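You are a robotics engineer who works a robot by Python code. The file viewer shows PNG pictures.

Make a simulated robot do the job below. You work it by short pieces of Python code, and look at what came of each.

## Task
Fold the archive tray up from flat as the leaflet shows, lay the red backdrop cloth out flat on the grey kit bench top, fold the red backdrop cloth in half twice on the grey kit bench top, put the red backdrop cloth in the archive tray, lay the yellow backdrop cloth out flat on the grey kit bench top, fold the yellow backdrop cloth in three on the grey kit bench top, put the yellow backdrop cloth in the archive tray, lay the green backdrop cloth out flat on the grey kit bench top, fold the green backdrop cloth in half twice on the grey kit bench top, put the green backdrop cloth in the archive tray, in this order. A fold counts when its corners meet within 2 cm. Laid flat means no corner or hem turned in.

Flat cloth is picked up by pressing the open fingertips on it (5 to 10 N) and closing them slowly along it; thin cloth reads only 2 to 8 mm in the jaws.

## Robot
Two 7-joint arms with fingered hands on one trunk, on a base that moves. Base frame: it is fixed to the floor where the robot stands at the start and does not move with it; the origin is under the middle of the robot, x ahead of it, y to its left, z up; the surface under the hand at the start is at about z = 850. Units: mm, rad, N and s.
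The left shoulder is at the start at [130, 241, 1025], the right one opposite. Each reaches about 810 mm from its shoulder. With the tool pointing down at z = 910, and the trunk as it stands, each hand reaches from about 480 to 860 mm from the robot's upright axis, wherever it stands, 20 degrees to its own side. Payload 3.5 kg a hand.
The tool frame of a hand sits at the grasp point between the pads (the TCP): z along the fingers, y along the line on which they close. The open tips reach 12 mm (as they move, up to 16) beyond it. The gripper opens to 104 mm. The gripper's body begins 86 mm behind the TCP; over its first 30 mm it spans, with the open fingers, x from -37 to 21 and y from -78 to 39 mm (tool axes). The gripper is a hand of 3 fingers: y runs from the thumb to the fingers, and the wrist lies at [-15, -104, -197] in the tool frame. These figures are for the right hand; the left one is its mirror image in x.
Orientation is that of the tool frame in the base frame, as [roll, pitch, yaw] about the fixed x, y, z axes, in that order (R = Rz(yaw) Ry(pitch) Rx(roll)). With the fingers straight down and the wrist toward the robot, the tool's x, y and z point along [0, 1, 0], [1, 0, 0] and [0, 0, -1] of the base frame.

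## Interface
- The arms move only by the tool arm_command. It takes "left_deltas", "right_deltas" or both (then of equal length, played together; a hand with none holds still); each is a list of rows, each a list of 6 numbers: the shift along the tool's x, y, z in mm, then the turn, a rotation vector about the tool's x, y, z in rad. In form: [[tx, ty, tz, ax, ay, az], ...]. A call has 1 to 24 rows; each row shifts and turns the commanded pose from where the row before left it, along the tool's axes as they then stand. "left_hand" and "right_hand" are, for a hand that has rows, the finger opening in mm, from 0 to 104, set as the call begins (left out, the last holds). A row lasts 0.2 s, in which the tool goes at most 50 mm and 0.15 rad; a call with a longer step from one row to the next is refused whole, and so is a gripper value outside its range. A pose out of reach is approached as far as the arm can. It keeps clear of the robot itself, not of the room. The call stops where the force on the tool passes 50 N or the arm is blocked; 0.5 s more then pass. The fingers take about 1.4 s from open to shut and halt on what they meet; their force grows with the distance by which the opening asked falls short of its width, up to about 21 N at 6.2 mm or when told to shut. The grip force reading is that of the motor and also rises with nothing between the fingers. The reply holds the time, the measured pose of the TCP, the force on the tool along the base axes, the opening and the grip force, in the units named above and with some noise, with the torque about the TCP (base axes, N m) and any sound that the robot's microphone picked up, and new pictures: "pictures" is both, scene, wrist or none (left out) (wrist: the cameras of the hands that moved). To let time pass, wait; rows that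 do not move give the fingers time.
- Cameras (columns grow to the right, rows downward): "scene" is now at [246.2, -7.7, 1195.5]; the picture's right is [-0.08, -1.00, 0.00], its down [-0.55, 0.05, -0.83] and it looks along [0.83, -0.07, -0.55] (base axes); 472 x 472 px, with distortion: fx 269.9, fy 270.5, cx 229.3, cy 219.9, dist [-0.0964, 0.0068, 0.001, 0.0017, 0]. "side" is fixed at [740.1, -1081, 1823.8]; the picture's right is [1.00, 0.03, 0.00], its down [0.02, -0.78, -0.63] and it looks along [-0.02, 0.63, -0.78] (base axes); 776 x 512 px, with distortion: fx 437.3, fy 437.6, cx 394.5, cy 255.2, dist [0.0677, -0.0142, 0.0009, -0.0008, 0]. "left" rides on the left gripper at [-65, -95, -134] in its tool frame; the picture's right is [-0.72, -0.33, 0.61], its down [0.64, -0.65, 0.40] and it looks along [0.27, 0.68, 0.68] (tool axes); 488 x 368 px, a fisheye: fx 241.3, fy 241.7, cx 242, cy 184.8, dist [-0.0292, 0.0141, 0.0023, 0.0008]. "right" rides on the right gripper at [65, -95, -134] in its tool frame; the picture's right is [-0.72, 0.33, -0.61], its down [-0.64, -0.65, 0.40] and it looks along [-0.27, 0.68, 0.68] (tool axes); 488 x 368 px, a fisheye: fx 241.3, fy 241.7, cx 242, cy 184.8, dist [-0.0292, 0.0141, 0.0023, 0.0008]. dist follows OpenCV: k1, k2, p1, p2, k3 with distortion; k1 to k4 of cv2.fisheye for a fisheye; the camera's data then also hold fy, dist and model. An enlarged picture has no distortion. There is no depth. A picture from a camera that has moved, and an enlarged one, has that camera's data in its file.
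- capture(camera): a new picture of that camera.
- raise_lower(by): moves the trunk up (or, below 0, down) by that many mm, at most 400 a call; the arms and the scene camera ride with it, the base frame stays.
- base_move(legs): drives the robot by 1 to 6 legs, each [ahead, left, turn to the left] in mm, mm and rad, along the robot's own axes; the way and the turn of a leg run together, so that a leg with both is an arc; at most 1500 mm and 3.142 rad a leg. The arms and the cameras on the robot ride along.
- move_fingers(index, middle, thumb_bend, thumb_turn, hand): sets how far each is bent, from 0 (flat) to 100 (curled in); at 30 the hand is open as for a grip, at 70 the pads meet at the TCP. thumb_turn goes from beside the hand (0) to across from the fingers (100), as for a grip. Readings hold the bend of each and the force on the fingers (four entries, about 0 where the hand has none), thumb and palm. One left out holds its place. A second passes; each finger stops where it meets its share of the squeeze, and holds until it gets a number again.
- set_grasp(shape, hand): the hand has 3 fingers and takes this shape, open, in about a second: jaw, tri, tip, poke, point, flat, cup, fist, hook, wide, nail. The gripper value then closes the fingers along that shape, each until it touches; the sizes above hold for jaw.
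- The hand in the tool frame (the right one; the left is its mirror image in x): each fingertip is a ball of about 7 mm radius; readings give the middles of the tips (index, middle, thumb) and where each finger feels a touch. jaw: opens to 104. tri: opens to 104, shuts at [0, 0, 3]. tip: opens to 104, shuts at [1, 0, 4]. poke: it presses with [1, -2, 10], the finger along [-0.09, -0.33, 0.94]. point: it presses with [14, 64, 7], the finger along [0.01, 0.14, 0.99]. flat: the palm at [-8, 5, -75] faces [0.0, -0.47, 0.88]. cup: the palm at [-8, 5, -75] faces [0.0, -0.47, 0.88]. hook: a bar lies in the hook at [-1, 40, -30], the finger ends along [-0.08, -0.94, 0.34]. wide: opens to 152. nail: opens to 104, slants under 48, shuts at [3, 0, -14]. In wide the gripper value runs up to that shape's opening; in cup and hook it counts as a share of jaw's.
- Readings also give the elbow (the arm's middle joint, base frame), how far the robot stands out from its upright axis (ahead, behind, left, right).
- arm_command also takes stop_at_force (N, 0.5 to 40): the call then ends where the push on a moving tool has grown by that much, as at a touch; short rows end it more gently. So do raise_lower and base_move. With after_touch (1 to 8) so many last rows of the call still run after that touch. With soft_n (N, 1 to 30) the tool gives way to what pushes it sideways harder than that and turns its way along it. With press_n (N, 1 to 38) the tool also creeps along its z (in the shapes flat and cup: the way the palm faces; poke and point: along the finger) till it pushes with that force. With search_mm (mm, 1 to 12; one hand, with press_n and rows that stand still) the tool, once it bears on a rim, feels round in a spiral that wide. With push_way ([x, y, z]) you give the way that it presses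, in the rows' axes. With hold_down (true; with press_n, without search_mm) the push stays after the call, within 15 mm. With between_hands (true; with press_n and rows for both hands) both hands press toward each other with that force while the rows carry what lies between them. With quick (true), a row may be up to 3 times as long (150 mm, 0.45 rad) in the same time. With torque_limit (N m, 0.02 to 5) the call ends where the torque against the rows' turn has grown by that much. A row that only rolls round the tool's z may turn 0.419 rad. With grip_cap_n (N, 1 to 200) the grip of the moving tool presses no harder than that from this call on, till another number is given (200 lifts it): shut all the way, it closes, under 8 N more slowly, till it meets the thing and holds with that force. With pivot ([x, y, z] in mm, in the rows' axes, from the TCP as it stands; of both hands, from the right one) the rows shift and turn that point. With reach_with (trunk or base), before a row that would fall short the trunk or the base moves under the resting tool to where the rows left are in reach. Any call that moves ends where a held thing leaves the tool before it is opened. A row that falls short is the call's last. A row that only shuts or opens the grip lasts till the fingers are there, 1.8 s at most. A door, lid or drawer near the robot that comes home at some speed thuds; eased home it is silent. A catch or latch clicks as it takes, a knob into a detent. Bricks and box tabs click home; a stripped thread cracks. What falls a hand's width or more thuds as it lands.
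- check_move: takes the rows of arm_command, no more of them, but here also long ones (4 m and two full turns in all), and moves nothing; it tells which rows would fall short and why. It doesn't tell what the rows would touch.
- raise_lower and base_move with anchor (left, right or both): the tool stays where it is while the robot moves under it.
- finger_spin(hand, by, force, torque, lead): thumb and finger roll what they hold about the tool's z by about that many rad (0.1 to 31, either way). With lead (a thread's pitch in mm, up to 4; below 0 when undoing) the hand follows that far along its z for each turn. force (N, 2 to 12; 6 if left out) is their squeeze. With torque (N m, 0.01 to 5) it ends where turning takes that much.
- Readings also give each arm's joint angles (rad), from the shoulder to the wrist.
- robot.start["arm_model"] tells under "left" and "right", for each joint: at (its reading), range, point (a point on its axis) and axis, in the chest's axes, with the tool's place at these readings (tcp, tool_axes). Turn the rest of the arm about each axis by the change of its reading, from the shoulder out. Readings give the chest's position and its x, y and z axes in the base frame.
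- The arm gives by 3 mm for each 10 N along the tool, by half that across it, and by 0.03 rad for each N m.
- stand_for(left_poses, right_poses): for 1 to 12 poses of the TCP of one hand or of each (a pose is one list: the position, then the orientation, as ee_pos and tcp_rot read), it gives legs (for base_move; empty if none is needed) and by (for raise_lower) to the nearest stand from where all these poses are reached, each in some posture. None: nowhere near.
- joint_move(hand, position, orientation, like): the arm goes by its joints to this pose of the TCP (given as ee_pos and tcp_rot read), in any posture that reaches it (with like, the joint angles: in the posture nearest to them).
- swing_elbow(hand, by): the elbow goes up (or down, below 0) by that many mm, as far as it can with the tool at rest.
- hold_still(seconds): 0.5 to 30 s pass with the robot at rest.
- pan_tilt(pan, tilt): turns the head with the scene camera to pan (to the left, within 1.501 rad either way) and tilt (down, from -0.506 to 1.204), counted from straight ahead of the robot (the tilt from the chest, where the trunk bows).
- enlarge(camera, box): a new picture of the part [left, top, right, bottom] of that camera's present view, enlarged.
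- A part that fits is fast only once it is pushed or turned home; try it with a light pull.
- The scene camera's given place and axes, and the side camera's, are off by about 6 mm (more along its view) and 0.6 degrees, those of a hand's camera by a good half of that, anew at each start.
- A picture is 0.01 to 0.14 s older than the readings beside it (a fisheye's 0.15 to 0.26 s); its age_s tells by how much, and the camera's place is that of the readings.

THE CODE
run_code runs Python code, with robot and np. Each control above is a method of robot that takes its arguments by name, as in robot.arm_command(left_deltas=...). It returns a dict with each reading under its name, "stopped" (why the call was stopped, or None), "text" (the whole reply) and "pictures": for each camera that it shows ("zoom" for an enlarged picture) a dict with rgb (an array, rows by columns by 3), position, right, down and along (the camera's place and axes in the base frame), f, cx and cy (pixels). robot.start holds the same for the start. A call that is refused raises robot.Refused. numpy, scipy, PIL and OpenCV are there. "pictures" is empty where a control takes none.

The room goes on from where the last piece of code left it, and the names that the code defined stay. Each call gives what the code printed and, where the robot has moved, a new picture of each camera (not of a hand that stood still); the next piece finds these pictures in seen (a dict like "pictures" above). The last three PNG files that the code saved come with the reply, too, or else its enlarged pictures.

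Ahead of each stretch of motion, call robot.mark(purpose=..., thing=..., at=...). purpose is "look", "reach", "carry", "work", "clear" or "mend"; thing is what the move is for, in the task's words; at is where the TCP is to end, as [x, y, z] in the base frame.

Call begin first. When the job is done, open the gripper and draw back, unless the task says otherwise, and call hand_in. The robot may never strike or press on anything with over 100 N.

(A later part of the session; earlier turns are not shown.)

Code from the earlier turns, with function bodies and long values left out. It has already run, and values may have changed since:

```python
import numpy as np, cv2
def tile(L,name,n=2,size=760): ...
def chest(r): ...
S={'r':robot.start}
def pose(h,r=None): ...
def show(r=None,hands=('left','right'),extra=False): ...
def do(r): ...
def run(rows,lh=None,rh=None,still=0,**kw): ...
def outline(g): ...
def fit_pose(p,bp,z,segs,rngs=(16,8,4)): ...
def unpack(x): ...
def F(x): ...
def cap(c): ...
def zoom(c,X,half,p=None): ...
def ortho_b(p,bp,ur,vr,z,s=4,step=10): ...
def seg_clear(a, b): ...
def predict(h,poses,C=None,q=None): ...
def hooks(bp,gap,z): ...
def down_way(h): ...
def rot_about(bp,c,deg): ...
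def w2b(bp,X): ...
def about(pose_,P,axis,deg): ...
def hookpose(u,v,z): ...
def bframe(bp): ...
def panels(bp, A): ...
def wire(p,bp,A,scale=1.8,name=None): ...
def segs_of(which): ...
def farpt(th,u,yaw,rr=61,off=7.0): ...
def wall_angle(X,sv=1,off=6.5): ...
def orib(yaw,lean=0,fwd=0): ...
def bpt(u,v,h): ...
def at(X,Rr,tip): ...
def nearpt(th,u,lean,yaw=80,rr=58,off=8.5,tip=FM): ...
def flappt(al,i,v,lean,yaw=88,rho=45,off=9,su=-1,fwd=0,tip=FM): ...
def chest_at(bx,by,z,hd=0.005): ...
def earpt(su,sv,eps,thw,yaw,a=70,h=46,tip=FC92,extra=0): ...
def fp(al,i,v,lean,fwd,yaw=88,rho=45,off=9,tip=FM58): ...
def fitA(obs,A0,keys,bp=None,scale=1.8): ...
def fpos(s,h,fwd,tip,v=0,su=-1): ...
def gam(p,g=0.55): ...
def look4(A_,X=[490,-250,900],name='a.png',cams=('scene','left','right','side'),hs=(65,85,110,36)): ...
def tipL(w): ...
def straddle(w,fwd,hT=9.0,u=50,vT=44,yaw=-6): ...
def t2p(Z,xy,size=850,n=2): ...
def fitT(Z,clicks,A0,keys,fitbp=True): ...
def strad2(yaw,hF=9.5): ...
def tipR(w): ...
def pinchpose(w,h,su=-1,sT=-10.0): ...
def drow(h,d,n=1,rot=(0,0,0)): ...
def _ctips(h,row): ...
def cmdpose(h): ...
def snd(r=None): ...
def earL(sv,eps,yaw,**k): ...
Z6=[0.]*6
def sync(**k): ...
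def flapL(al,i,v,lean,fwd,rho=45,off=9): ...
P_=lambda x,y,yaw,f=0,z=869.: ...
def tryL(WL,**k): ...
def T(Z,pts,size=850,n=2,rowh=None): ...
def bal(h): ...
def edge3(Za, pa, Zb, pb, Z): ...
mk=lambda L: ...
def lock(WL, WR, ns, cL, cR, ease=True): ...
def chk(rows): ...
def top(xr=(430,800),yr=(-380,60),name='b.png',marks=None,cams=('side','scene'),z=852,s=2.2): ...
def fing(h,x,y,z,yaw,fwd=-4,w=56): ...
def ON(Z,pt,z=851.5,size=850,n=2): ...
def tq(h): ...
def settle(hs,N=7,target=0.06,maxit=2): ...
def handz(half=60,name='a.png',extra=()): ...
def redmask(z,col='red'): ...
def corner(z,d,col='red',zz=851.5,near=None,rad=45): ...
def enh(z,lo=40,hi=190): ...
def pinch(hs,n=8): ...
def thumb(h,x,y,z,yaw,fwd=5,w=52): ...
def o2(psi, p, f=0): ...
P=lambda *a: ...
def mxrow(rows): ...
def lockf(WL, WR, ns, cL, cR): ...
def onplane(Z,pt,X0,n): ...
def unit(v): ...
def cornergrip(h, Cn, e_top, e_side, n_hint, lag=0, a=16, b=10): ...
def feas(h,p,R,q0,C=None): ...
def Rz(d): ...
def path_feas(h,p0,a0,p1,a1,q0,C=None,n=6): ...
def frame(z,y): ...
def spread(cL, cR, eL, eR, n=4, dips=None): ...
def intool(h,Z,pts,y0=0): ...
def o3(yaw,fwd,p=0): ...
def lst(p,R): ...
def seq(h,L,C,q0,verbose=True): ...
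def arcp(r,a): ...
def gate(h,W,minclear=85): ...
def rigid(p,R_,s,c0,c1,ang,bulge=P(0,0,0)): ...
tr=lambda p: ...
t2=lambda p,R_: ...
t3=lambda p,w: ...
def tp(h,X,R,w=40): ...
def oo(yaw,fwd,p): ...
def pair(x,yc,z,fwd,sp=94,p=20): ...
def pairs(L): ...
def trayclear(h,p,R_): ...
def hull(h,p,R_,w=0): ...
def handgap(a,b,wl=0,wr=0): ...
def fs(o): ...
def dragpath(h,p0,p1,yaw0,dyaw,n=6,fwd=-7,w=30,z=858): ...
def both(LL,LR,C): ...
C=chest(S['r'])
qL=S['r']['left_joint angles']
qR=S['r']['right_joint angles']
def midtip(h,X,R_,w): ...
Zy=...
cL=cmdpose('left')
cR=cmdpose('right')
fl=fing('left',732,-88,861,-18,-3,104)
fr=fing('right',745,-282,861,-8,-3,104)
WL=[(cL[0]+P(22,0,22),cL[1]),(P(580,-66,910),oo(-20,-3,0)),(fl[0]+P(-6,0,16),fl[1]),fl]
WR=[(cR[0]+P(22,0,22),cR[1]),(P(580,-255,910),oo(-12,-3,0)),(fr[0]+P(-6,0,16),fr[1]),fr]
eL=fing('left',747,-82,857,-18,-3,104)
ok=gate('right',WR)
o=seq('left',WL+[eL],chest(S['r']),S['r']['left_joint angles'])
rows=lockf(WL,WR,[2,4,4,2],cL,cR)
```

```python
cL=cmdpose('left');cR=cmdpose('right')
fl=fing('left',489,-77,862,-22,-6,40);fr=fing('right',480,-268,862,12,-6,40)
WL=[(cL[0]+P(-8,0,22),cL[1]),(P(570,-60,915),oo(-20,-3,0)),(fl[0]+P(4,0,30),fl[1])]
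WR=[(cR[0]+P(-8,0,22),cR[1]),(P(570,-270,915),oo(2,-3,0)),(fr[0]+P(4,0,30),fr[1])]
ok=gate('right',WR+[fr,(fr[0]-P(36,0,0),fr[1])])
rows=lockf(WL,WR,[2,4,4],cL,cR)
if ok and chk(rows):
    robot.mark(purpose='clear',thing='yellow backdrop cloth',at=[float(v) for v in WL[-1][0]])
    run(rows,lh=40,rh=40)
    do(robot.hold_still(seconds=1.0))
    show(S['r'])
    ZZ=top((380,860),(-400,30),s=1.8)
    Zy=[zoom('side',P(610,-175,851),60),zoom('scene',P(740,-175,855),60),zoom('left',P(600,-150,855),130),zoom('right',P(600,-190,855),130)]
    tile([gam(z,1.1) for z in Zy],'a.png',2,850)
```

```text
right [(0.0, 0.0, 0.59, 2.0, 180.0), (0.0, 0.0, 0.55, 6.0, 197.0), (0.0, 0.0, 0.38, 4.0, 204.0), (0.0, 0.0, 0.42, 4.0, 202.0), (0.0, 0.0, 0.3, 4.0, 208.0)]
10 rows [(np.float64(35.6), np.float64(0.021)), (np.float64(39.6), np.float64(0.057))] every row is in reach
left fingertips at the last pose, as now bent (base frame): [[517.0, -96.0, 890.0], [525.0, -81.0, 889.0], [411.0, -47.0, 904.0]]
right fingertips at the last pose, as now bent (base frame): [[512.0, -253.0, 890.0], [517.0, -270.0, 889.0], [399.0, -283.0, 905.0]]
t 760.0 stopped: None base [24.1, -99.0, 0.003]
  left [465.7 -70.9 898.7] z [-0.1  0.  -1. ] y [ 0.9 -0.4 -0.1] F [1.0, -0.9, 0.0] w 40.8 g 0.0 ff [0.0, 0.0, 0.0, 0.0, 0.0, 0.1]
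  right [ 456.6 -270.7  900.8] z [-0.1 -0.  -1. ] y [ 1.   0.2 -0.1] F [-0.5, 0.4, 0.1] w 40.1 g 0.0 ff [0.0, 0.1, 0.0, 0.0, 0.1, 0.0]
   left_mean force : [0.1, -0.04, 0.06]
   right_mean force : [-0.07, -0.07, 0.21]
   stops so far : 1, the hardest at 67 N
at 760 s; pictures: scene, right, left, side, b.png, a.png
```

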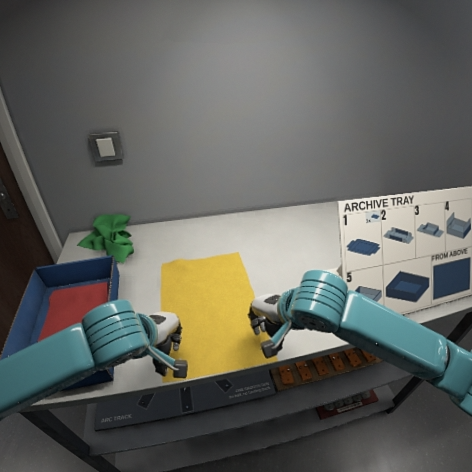

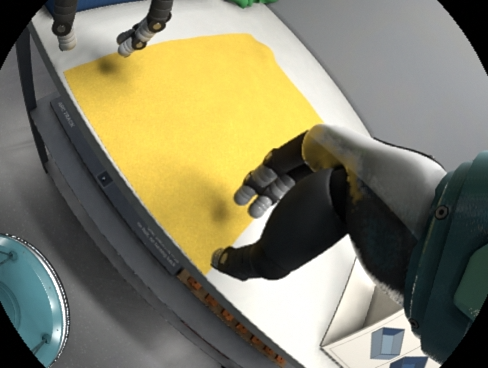

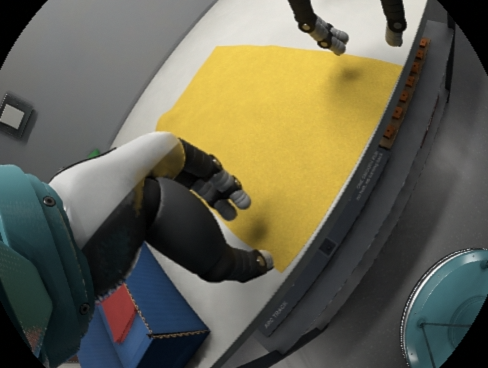

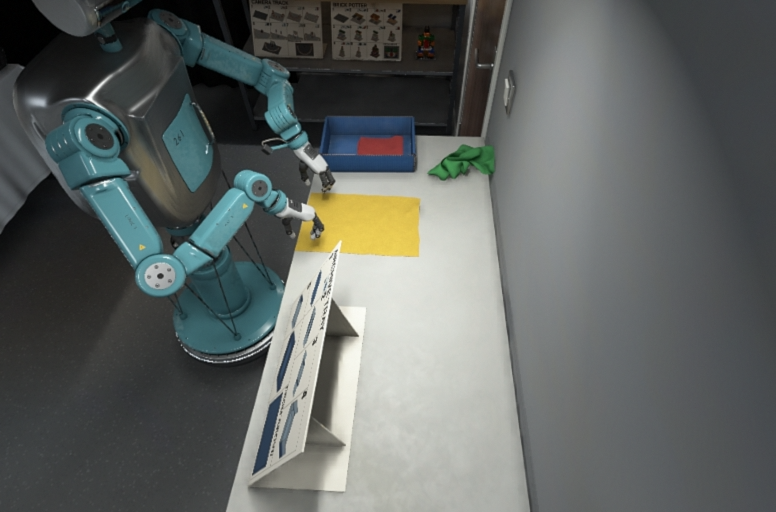

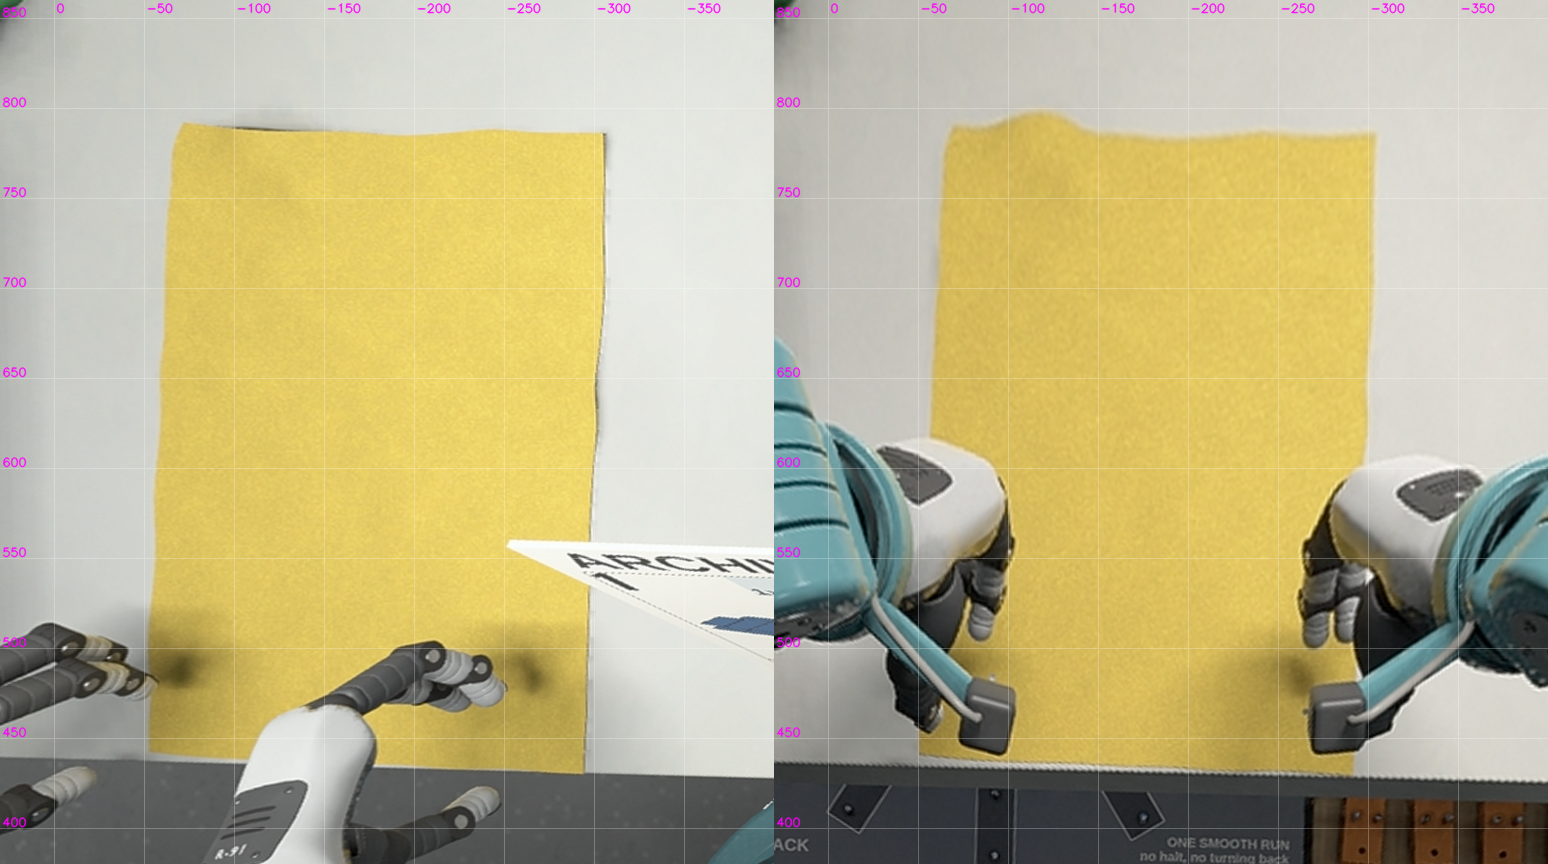

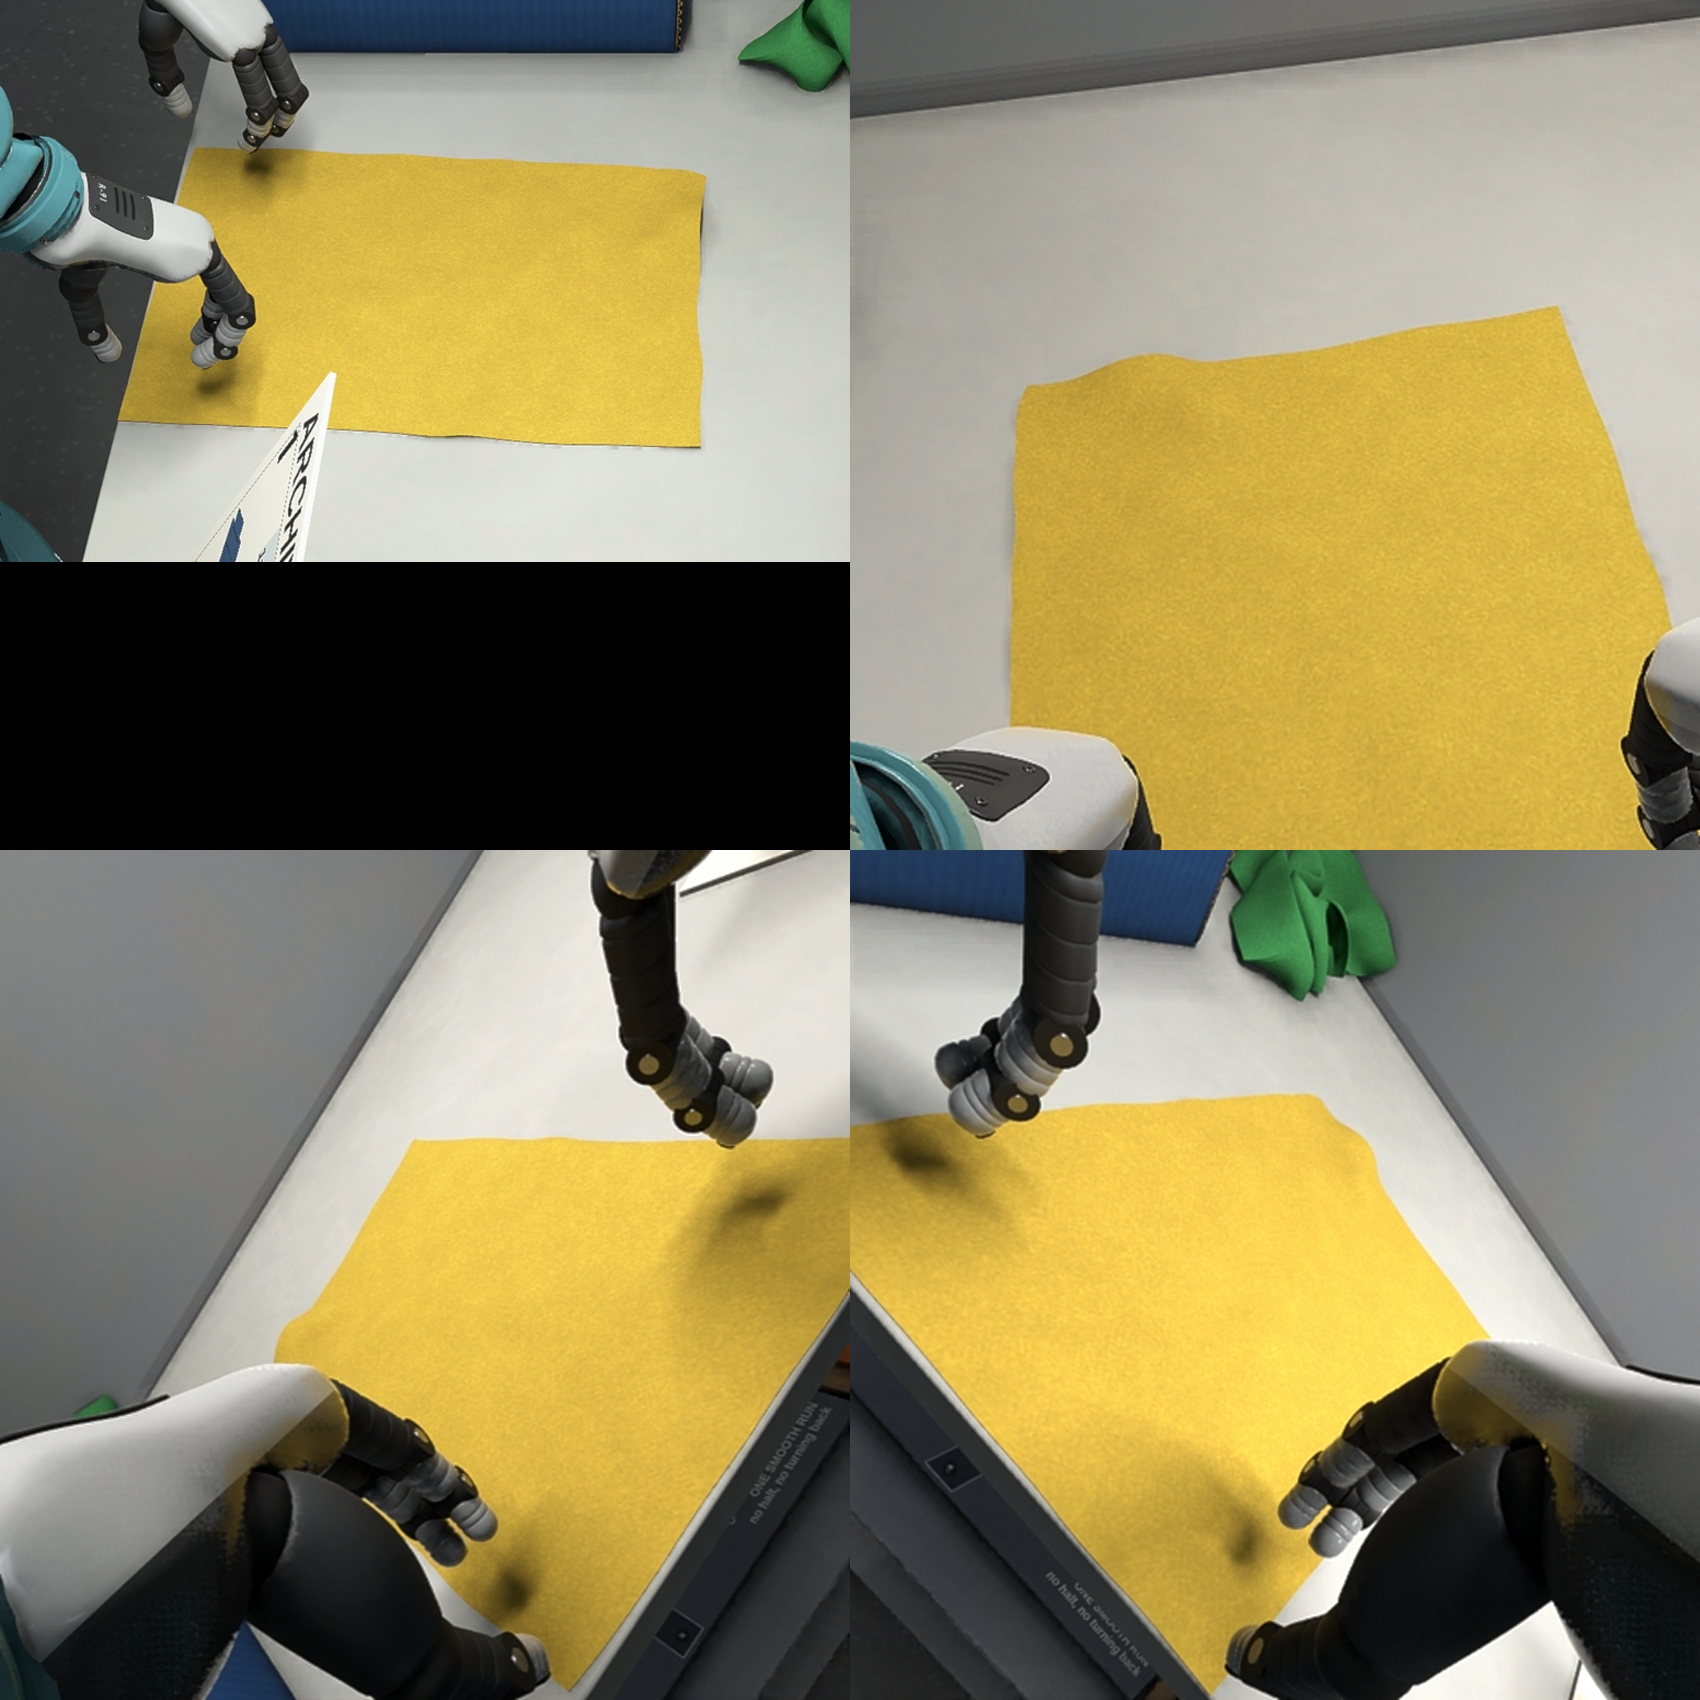

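```python
def xe(y): return 437+y*11/400
def dragto(fl,fr,dL,dR,N=3,n=4,pre=None,w=40):
    cL=cmdpose('left');cR=cmdpose('right')
    WL=(pre[0] if pre else [])+[fl];WR=(pre[1] if pre else [])+[fr]
    rows=lockf(WL,WR,(pre[2] if pre else [])+[3],cL,cR)
    assert gate('right',WR) and chk(rows)
    run(rows,lh=w,rh=w)
    do(robot.arm_command(left_deltas=[Z6]*4,right_deltas=[Z6]*4,press_n=N))
    print([np.round(S['r'][h+'_contact_force'],1) for h in ('left','right')],[np.round(pose(h)[0],1) for h in ('left','right')])
    do(robot.arm_command(left_deltas=[Z6]*2+drow('left',dL,n),right_deltas=[Z6]*2+drow('right',dR,n),press_n=N))
    show(S['r'])
def swing(yl,yr,pl,pr,yawl,yawr,back=0,zt=822):
    cL=cmdpose('left');cR=cmdpose('right');W={}
    for h,c,y,p_,yw in (('left',cL,yl,pl,yawl),('right',cR,yr,pr,yawr)):
        t0=c[0]+c[1]@(tipL if h=='left' else tipR)(40)[0];e=xe(y)-back
        W[h]=[tp(h,t0+P(-4,0,15),oo(yw*0.93,-2,p_*0.05)),tp(h,[e-62,(t0[1]+2*y)/3,862],oo(yw*0.4,32,p_*0.6)),tp(h,[e-54,y,zt],o3(0,59,p_))]
    rows=lockf(W['left'],W['right'],[2,5,5],cL,cR)
    assert gate('right',W['right']) and chk(rows)
    run(rows);show(S['r'])
robot.mark(purpose='work',thing='yellow backdrop cloth',at=[428,-70,866])
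dragto(fing('left',489,-77,861,-22,-6,40),fing('right',480,-268,861,12,-6,40),[-38,0,0],[-33,0,0])
robot.mark(purpose='reach',thing='yellow backdrop cloth',at=[431,-75,866])
swing(-75,-271,-15,10,-22,12)
Z=[zoom('side',P(420,-172,850),45),zoom('scene',P(420,-172,850),100),zoom('left',P(410,-90,840),70),zoom('right',P(405,-255,840),70)]
tile([gam(z,0.8) for z in Z],'a.png',2,850)
ZZ=top((380,860),(-400,30),s=1.8)
```

```text
right [(0.0, 0.0, 0.42, 4.0, 202.0)]
3 rows [(np.float64(10.5), np.float64(0.0)), (np.float64(10.8), np.float64(0.0))] every row is in reach
left fingertips at the last pose, as now bent (base frame): [[485.0, -85.0, 861.0], [492.0, -69.0, 861.0], [437.0, -59.0, 867.0]]
right fingertips at the last pose, as now bent (base frame): [[478.0, -259.0, 860.0], [482.0, -276.0, 860.0], [426.0, -277.0, 867.0]]
[array([0.3, 0.1, 3.7]), array([-0.2, -1.1,  3.2])] [array([462.8, -71.2, 863.3]), array([ 452.9, -270.2,  865.2])]
t 764.1 stopped: None base [24.1, -99.0, 0.003]
  left [425.2 -72.1 865.8] z [-0.1  0.  -1. ] y [ 0.9 -0.4 -0.1] F [0.0, 0.4, -0.6] w 41.3 g 0.1 ff [0.1, 0.0, 0.0, 0.0, 0.0, 0.1]
  right [ 419.7 -270.2  865. ] z [-0.1 -0.  -1. ] y [ 1.   0.2 -0.1] F [1.1, -0.8, 0.3] w 40.1 g 0.1 ff [0.1, 0.0, 0.0, 0.1, 0.1, 0.1]
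   left joints allow a turn about the tool's z of : [3.665, -2.094]
   right joints allow a turn about the tool's z of : [1.047, -4.014]
   stops so far : 1, the hardest at 67 N
right [(0.0, 0.0, 0.23, 4.0, 209.0), (0.0, 0.0, 0.18, 4.0, 215.0), (0.0, 0.0, 0.66, 4.0, 214.0)]
13 rows [(np.float64(10.5), np.float64(0.139)), (np.float64(10.5), np.float64(0.134))] every row is in reach
left fingertips at the last pose, as now bent (base frame): [[408.0, -83.0, 869.0], [412.0, -65.0, 866.0], [381.0, -76.0, 821.0]]
right fingertips at the last pose, as now bent (base frame): [[403.0, -265.0, 868.0], [406.0, -281.0, 867.0], [375.0, -271.0, 821.0]]
t 768.2 stopped: None base [24.1, -99.0, 0.003]
  left [392.4 -74.5 844.8] z [ 0.8 -0.3 -0.5] y [ 0.5 -0.   0.9] F [1.1, 0.3, 0.5] w 41.0 g 0.0 ff [0.0, 0.0, 0.0, 0.0, 0.0, 0.0]
  right [ 388.4 -271.9  846.8] z [ 0.8  0.2 -0.5] y [0.5 0.  0.9] F [0.4, 0.5, -0.2] w 40.3 g 0.1 ff [0.0, 0.1, 0.0, 0.0, 0.1, 0.0]
   left joints allow a turn about the tool's z of : [4.887, -1.571]
   right joints allow a turn about the tool's z of : [1.745, -4.538]
   stops so far : 1, the hardest at 67 N
at 768 s; pictures: scene, right, left, side, a.png, b.png
```

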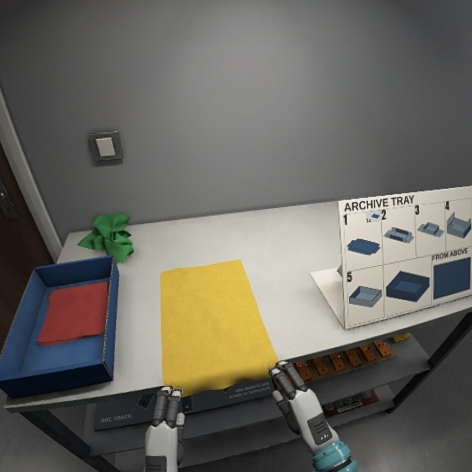

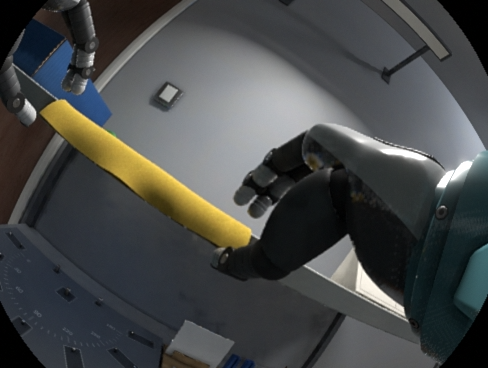

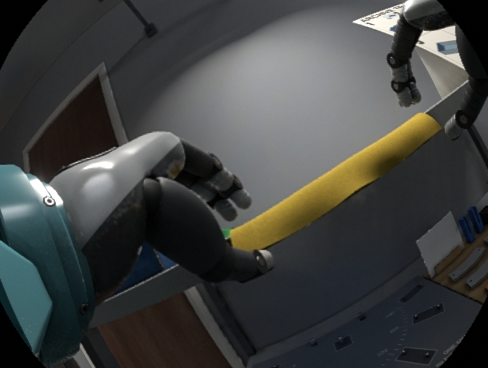

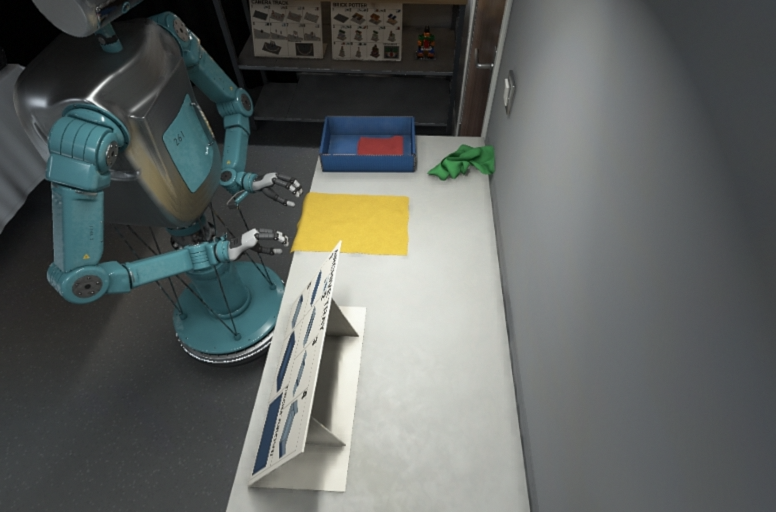

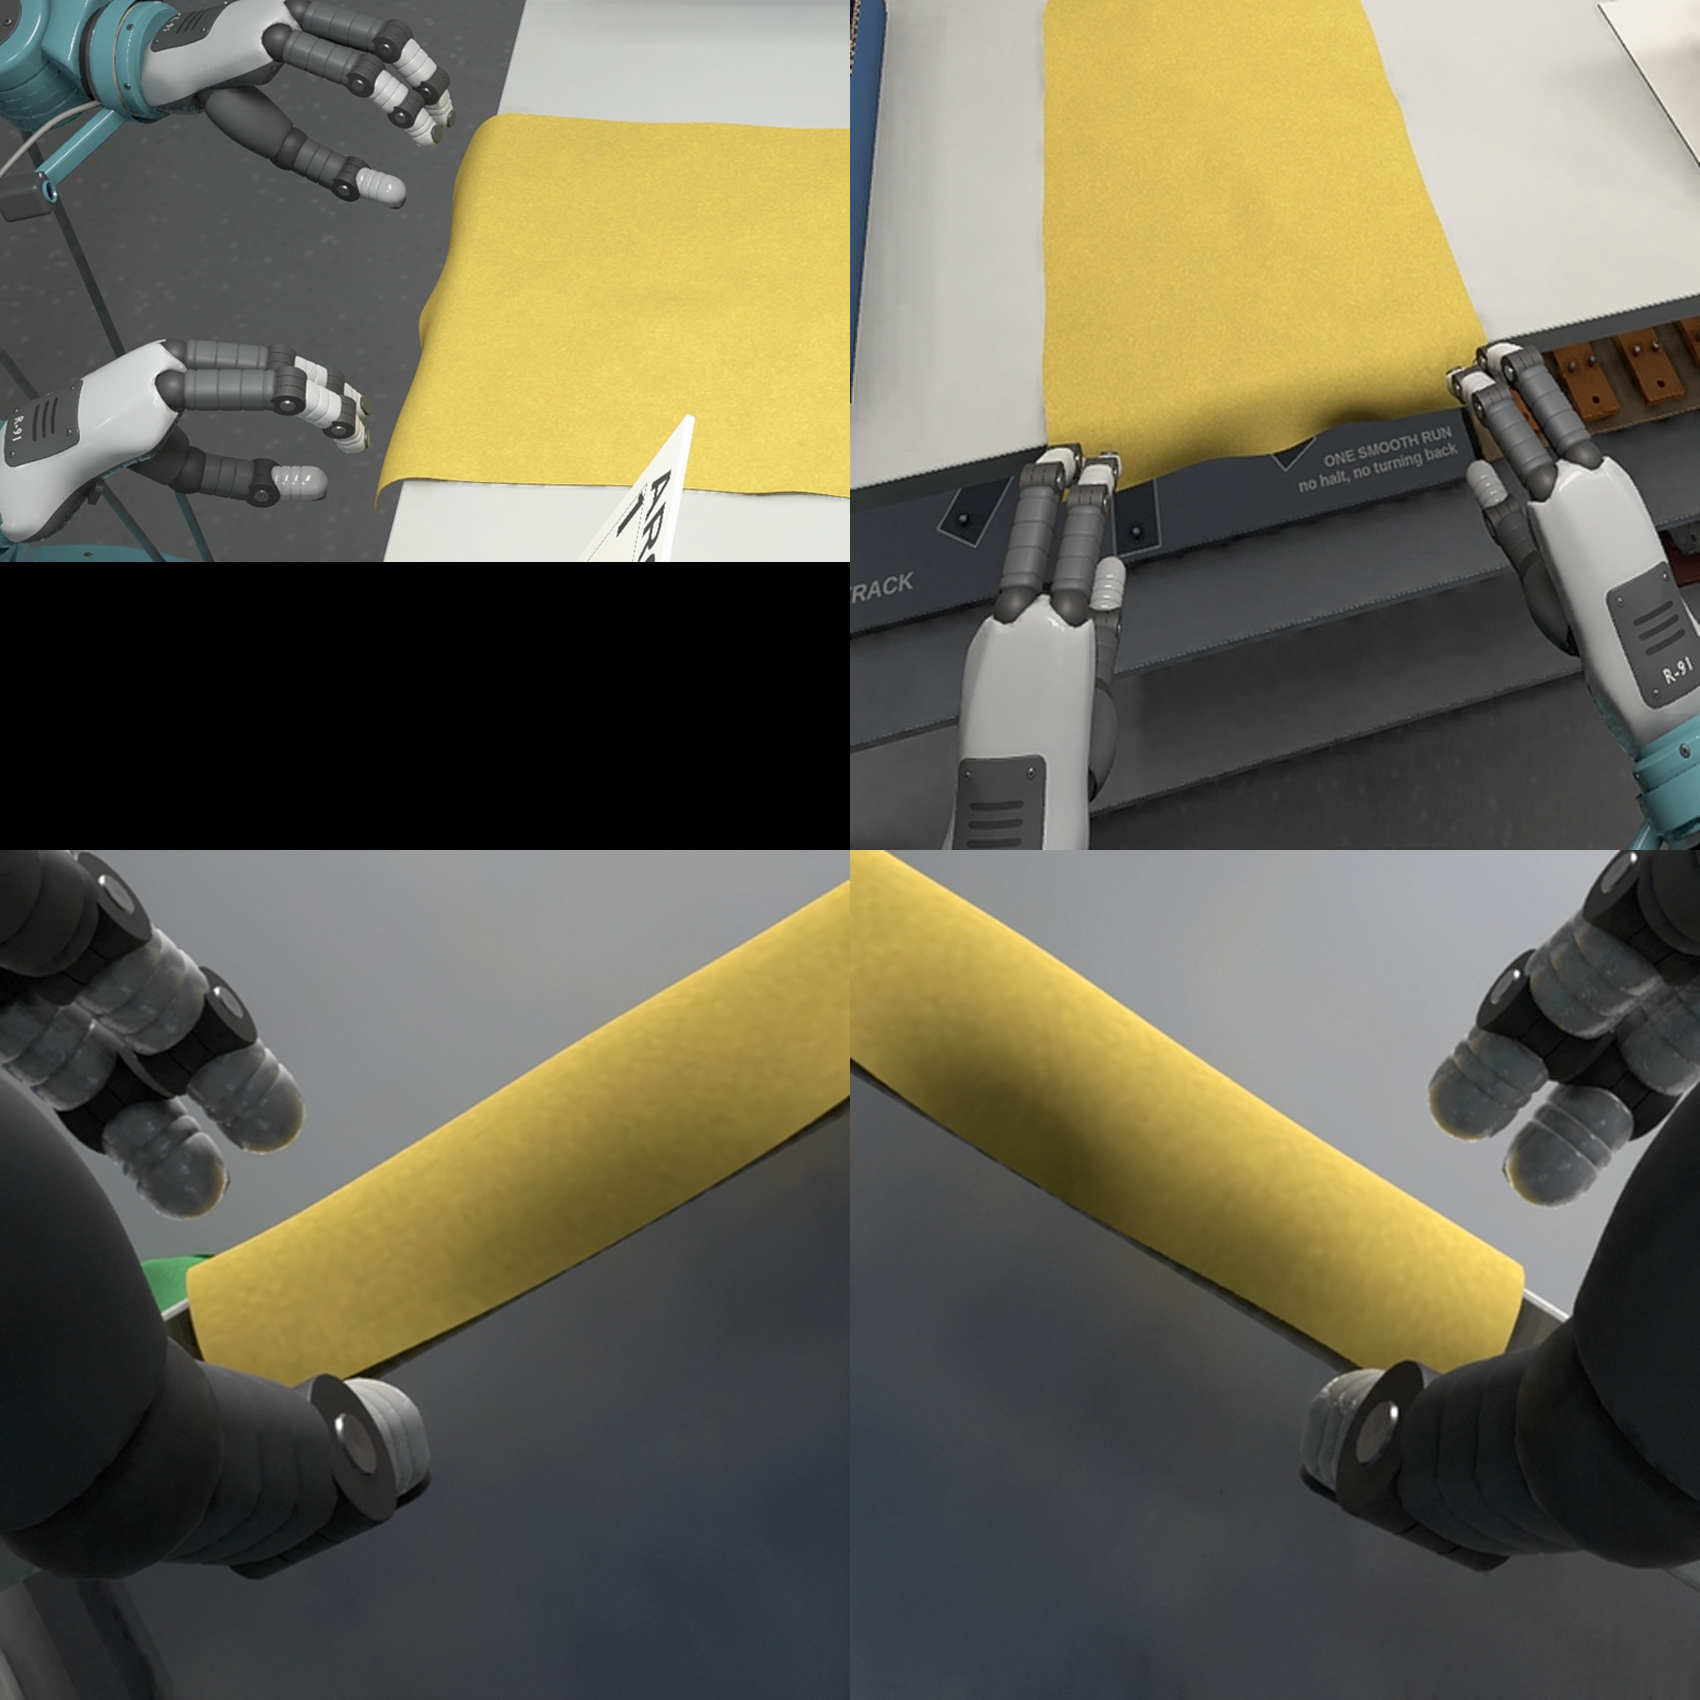

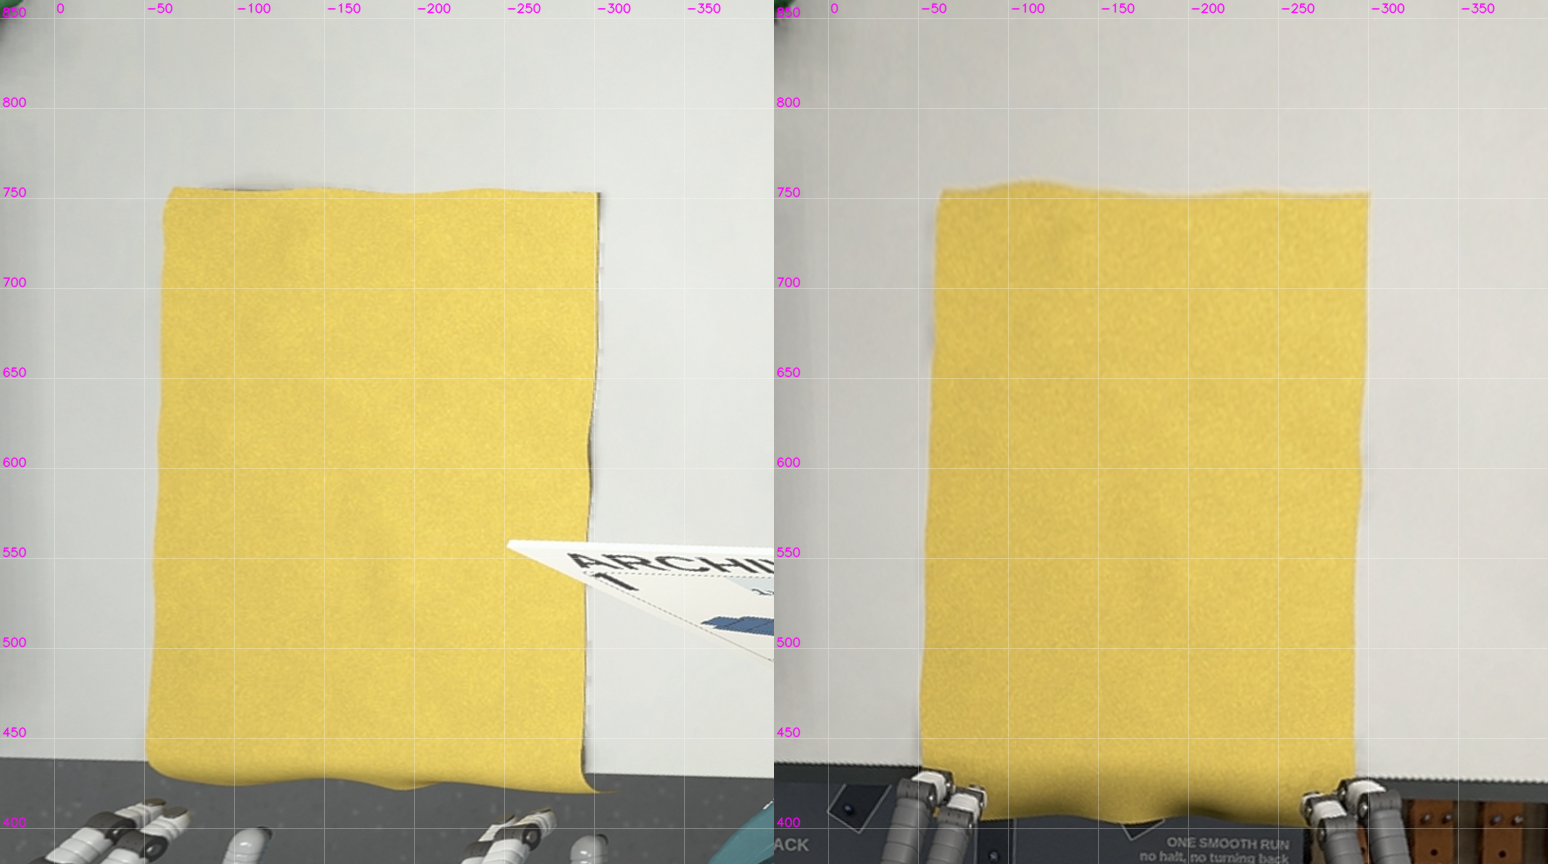

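```python
Z=[zoom('side',P(422,-290,838),12),zoom('left',P(420,-285,835),22),zoom('side',P(425,-56,838),12),zoom('right',P(425,-58,835),22)]
tile([gam(z,0.6) for z in Z],'a.png',2,850)
Z2=[zoom('scene',P(422,-285,830),22),zoom('scene',P(425,-62,830),22)]
tile([gam(z,0.6) for z in Z2],'b.png',2,850)
```

```text
at 768 s; pictures: a.png, b.png
```

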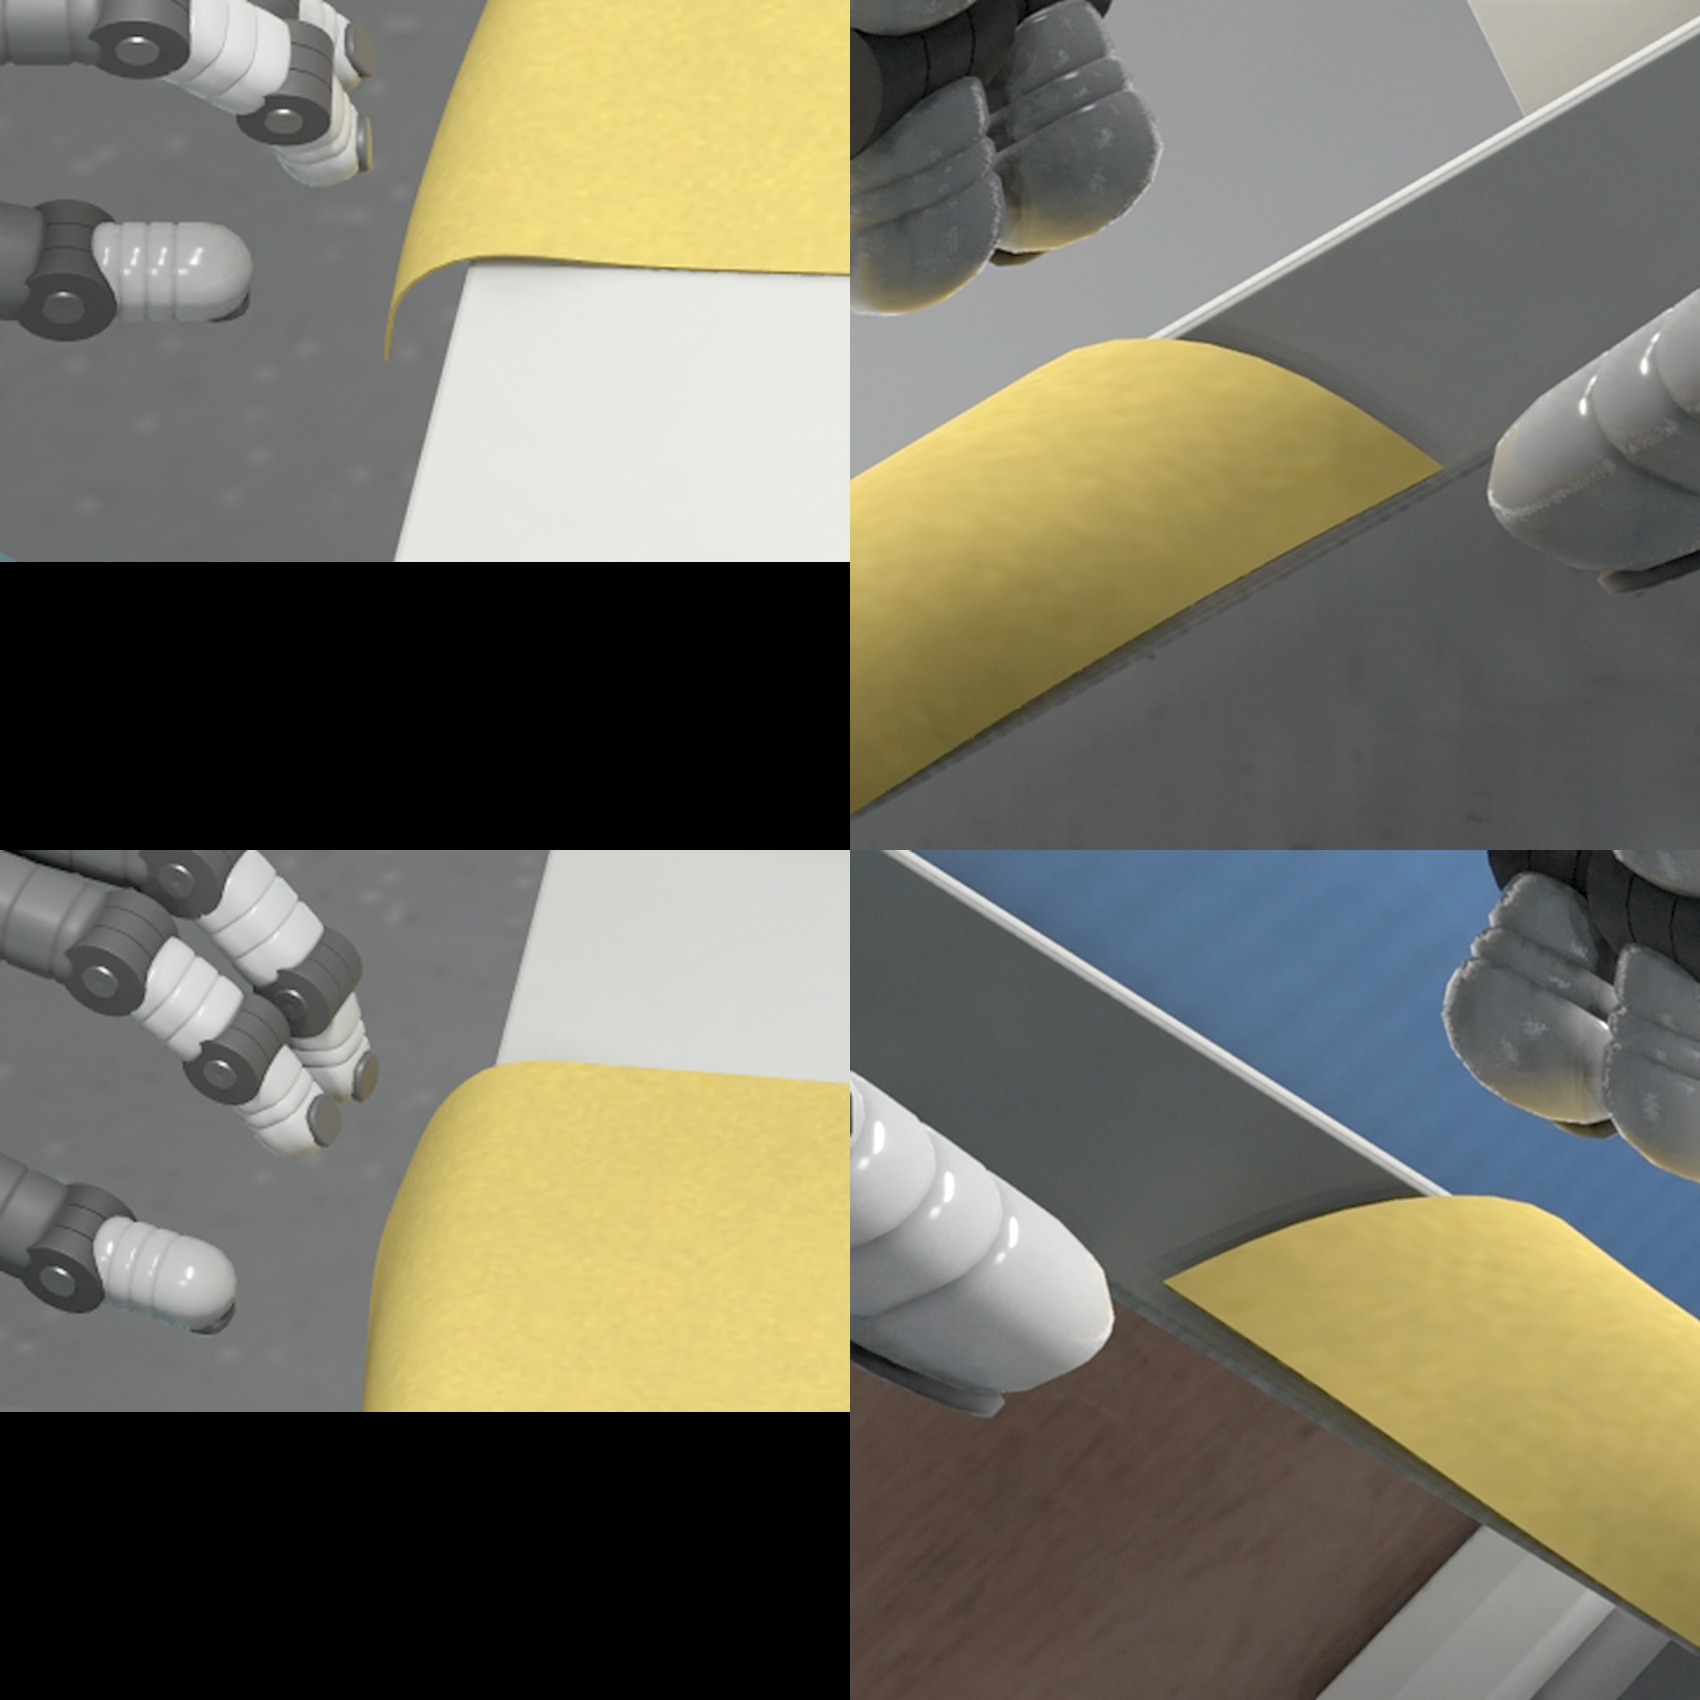

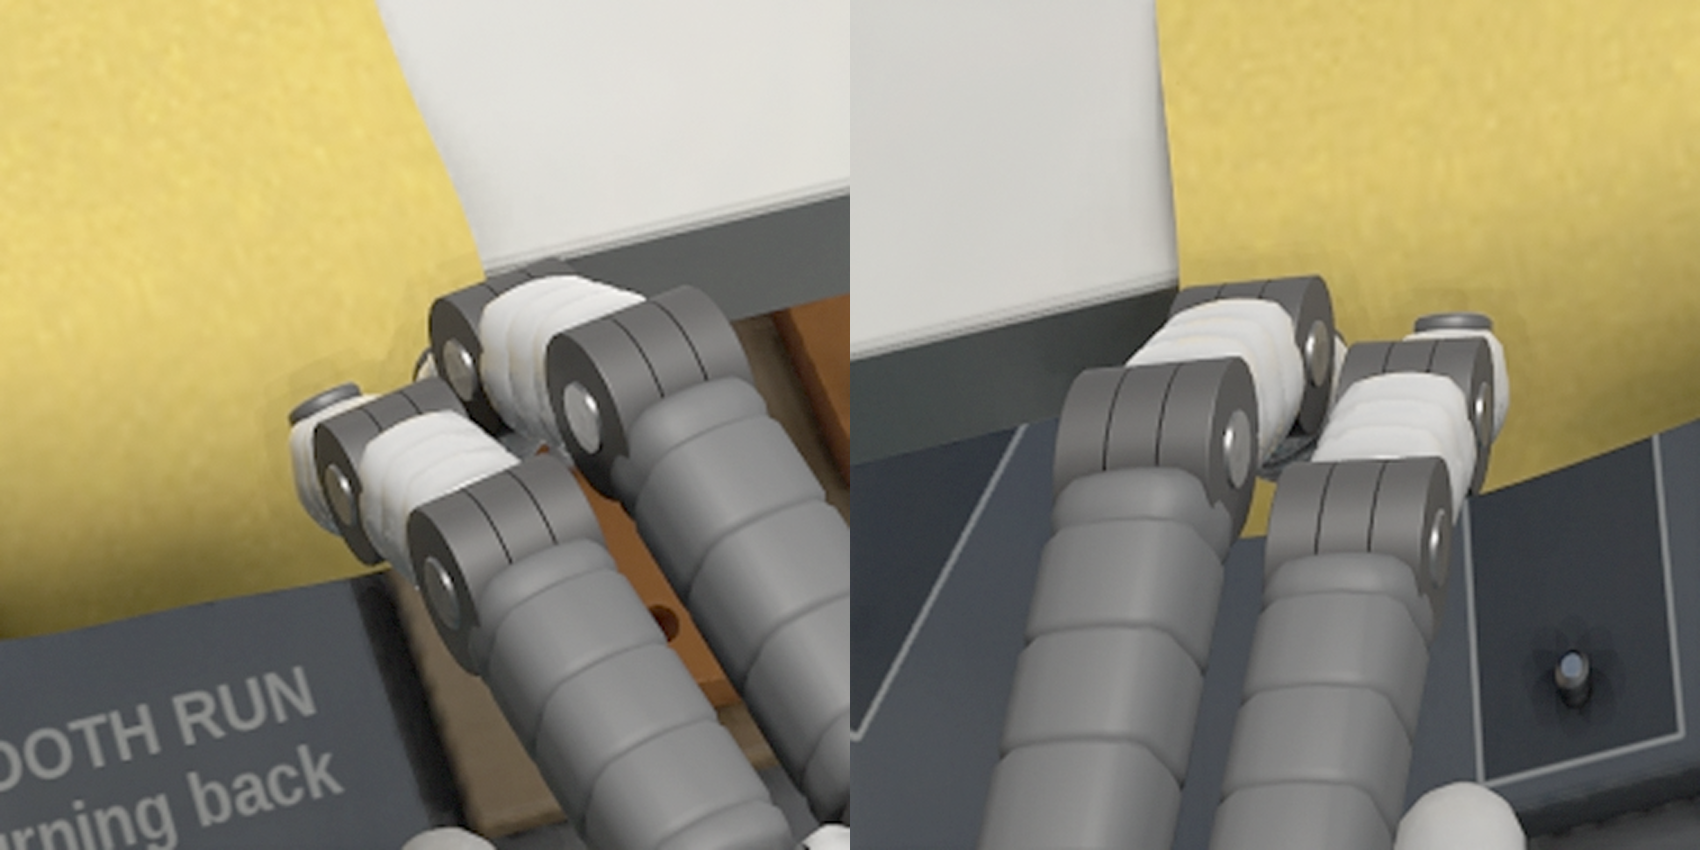

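```python
D_=T(Z,[(386,358),(1444,467)])
ON(Z,(468,262),849.7);ON(Z,(395,560),849.7);ON(Z,(497,1062),849.7)
for pt in [(386,358),(393,305),(420,272)]: print(np.round(onplane(Z,pt,P(0,D_[1],0),P(0,1,0)),1))
A_=onplane(Z,(1163,1281),P(0,-52,0),P(0,1,0));print('A',A_)
# hem points seen by the scene camera and a hand camera
for z in (824,827,830):
    print(z,end=' ');ON(Z2,(300,585),z);print(z,end=' ');ON(Z2,(1252,538),z);print(z,end=' ');ON(Z2,(1500,489),z)
for x in (412,418,424): print(x,np.round(onplane(Z,(1500,1520),P(x,0,0),P(1,0,0)),1),np.round(onplane(Z,(1163,1281),P(x,0,0),P(1,0,0)),1),np.round(onplane(Z,(1150,632),P(x,0,0),P(1,0,0)),1))
print('bench lower edge',np.round(onplane(Z,(1300,1392),P(435,0,0),P(1,0,0)),1),np.round(onplane(Z,(1100,985),P(436,0,0),P(1,0,0)),1),np.round(onplane(Z,(1400,520),P(429,0,0),P(1,0,0)),1),np.round(onplane(Z,(1500,140),P(428,0,0),P(1,0,0)),1))
```

```text
[ 412.6 -292.9  825.1] [0.3 0.3] [[420.9, -313.5], [31.8, 66.4]]
[ 430.2 -292.5  849.7]
[ 429.  -352.6  849.7]
[437.4 -49.  849.7]
[ 412.3 -292.9  824.8]
[ 416.1 -292.9  838.7]
[ 422.1 -292.9  847.4]
A [416.  -52.  829.7]
824 [ 412.  -265.6  824. ]
824 [417.4 -56.2 824. ]
824 [415.5 -84.7 824. ]
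827 [ 410.8 -264.9  827. ]
827 [416.1 -56.6 827. ]
827 [414.3 -84.9 827. ]
830 [ 409.6 -264.1  830. ]
830 [414.9 -56.9 830. ]
830 [413. -85. 830.]
412 [412.  -90.2 827.3] [412.  -55.6 829.9] [ 412.  -263.1  825.4]
418 [418. -86. 827.] [418.  -50.2 829.6] [ 418.  -267.9  825. ]
424 [424.  -81.7 826.6] [424.  -44.9 829.4] [ 424.  -272.7  824.6]
bench lower edge [435.  -51.5 826.5] [436.  -10.  851.4] [ 429.  -301.6  821.8] [ 428.  -332.3  849.3]
at 768 s; pictures: none, as the robot has not moved
```

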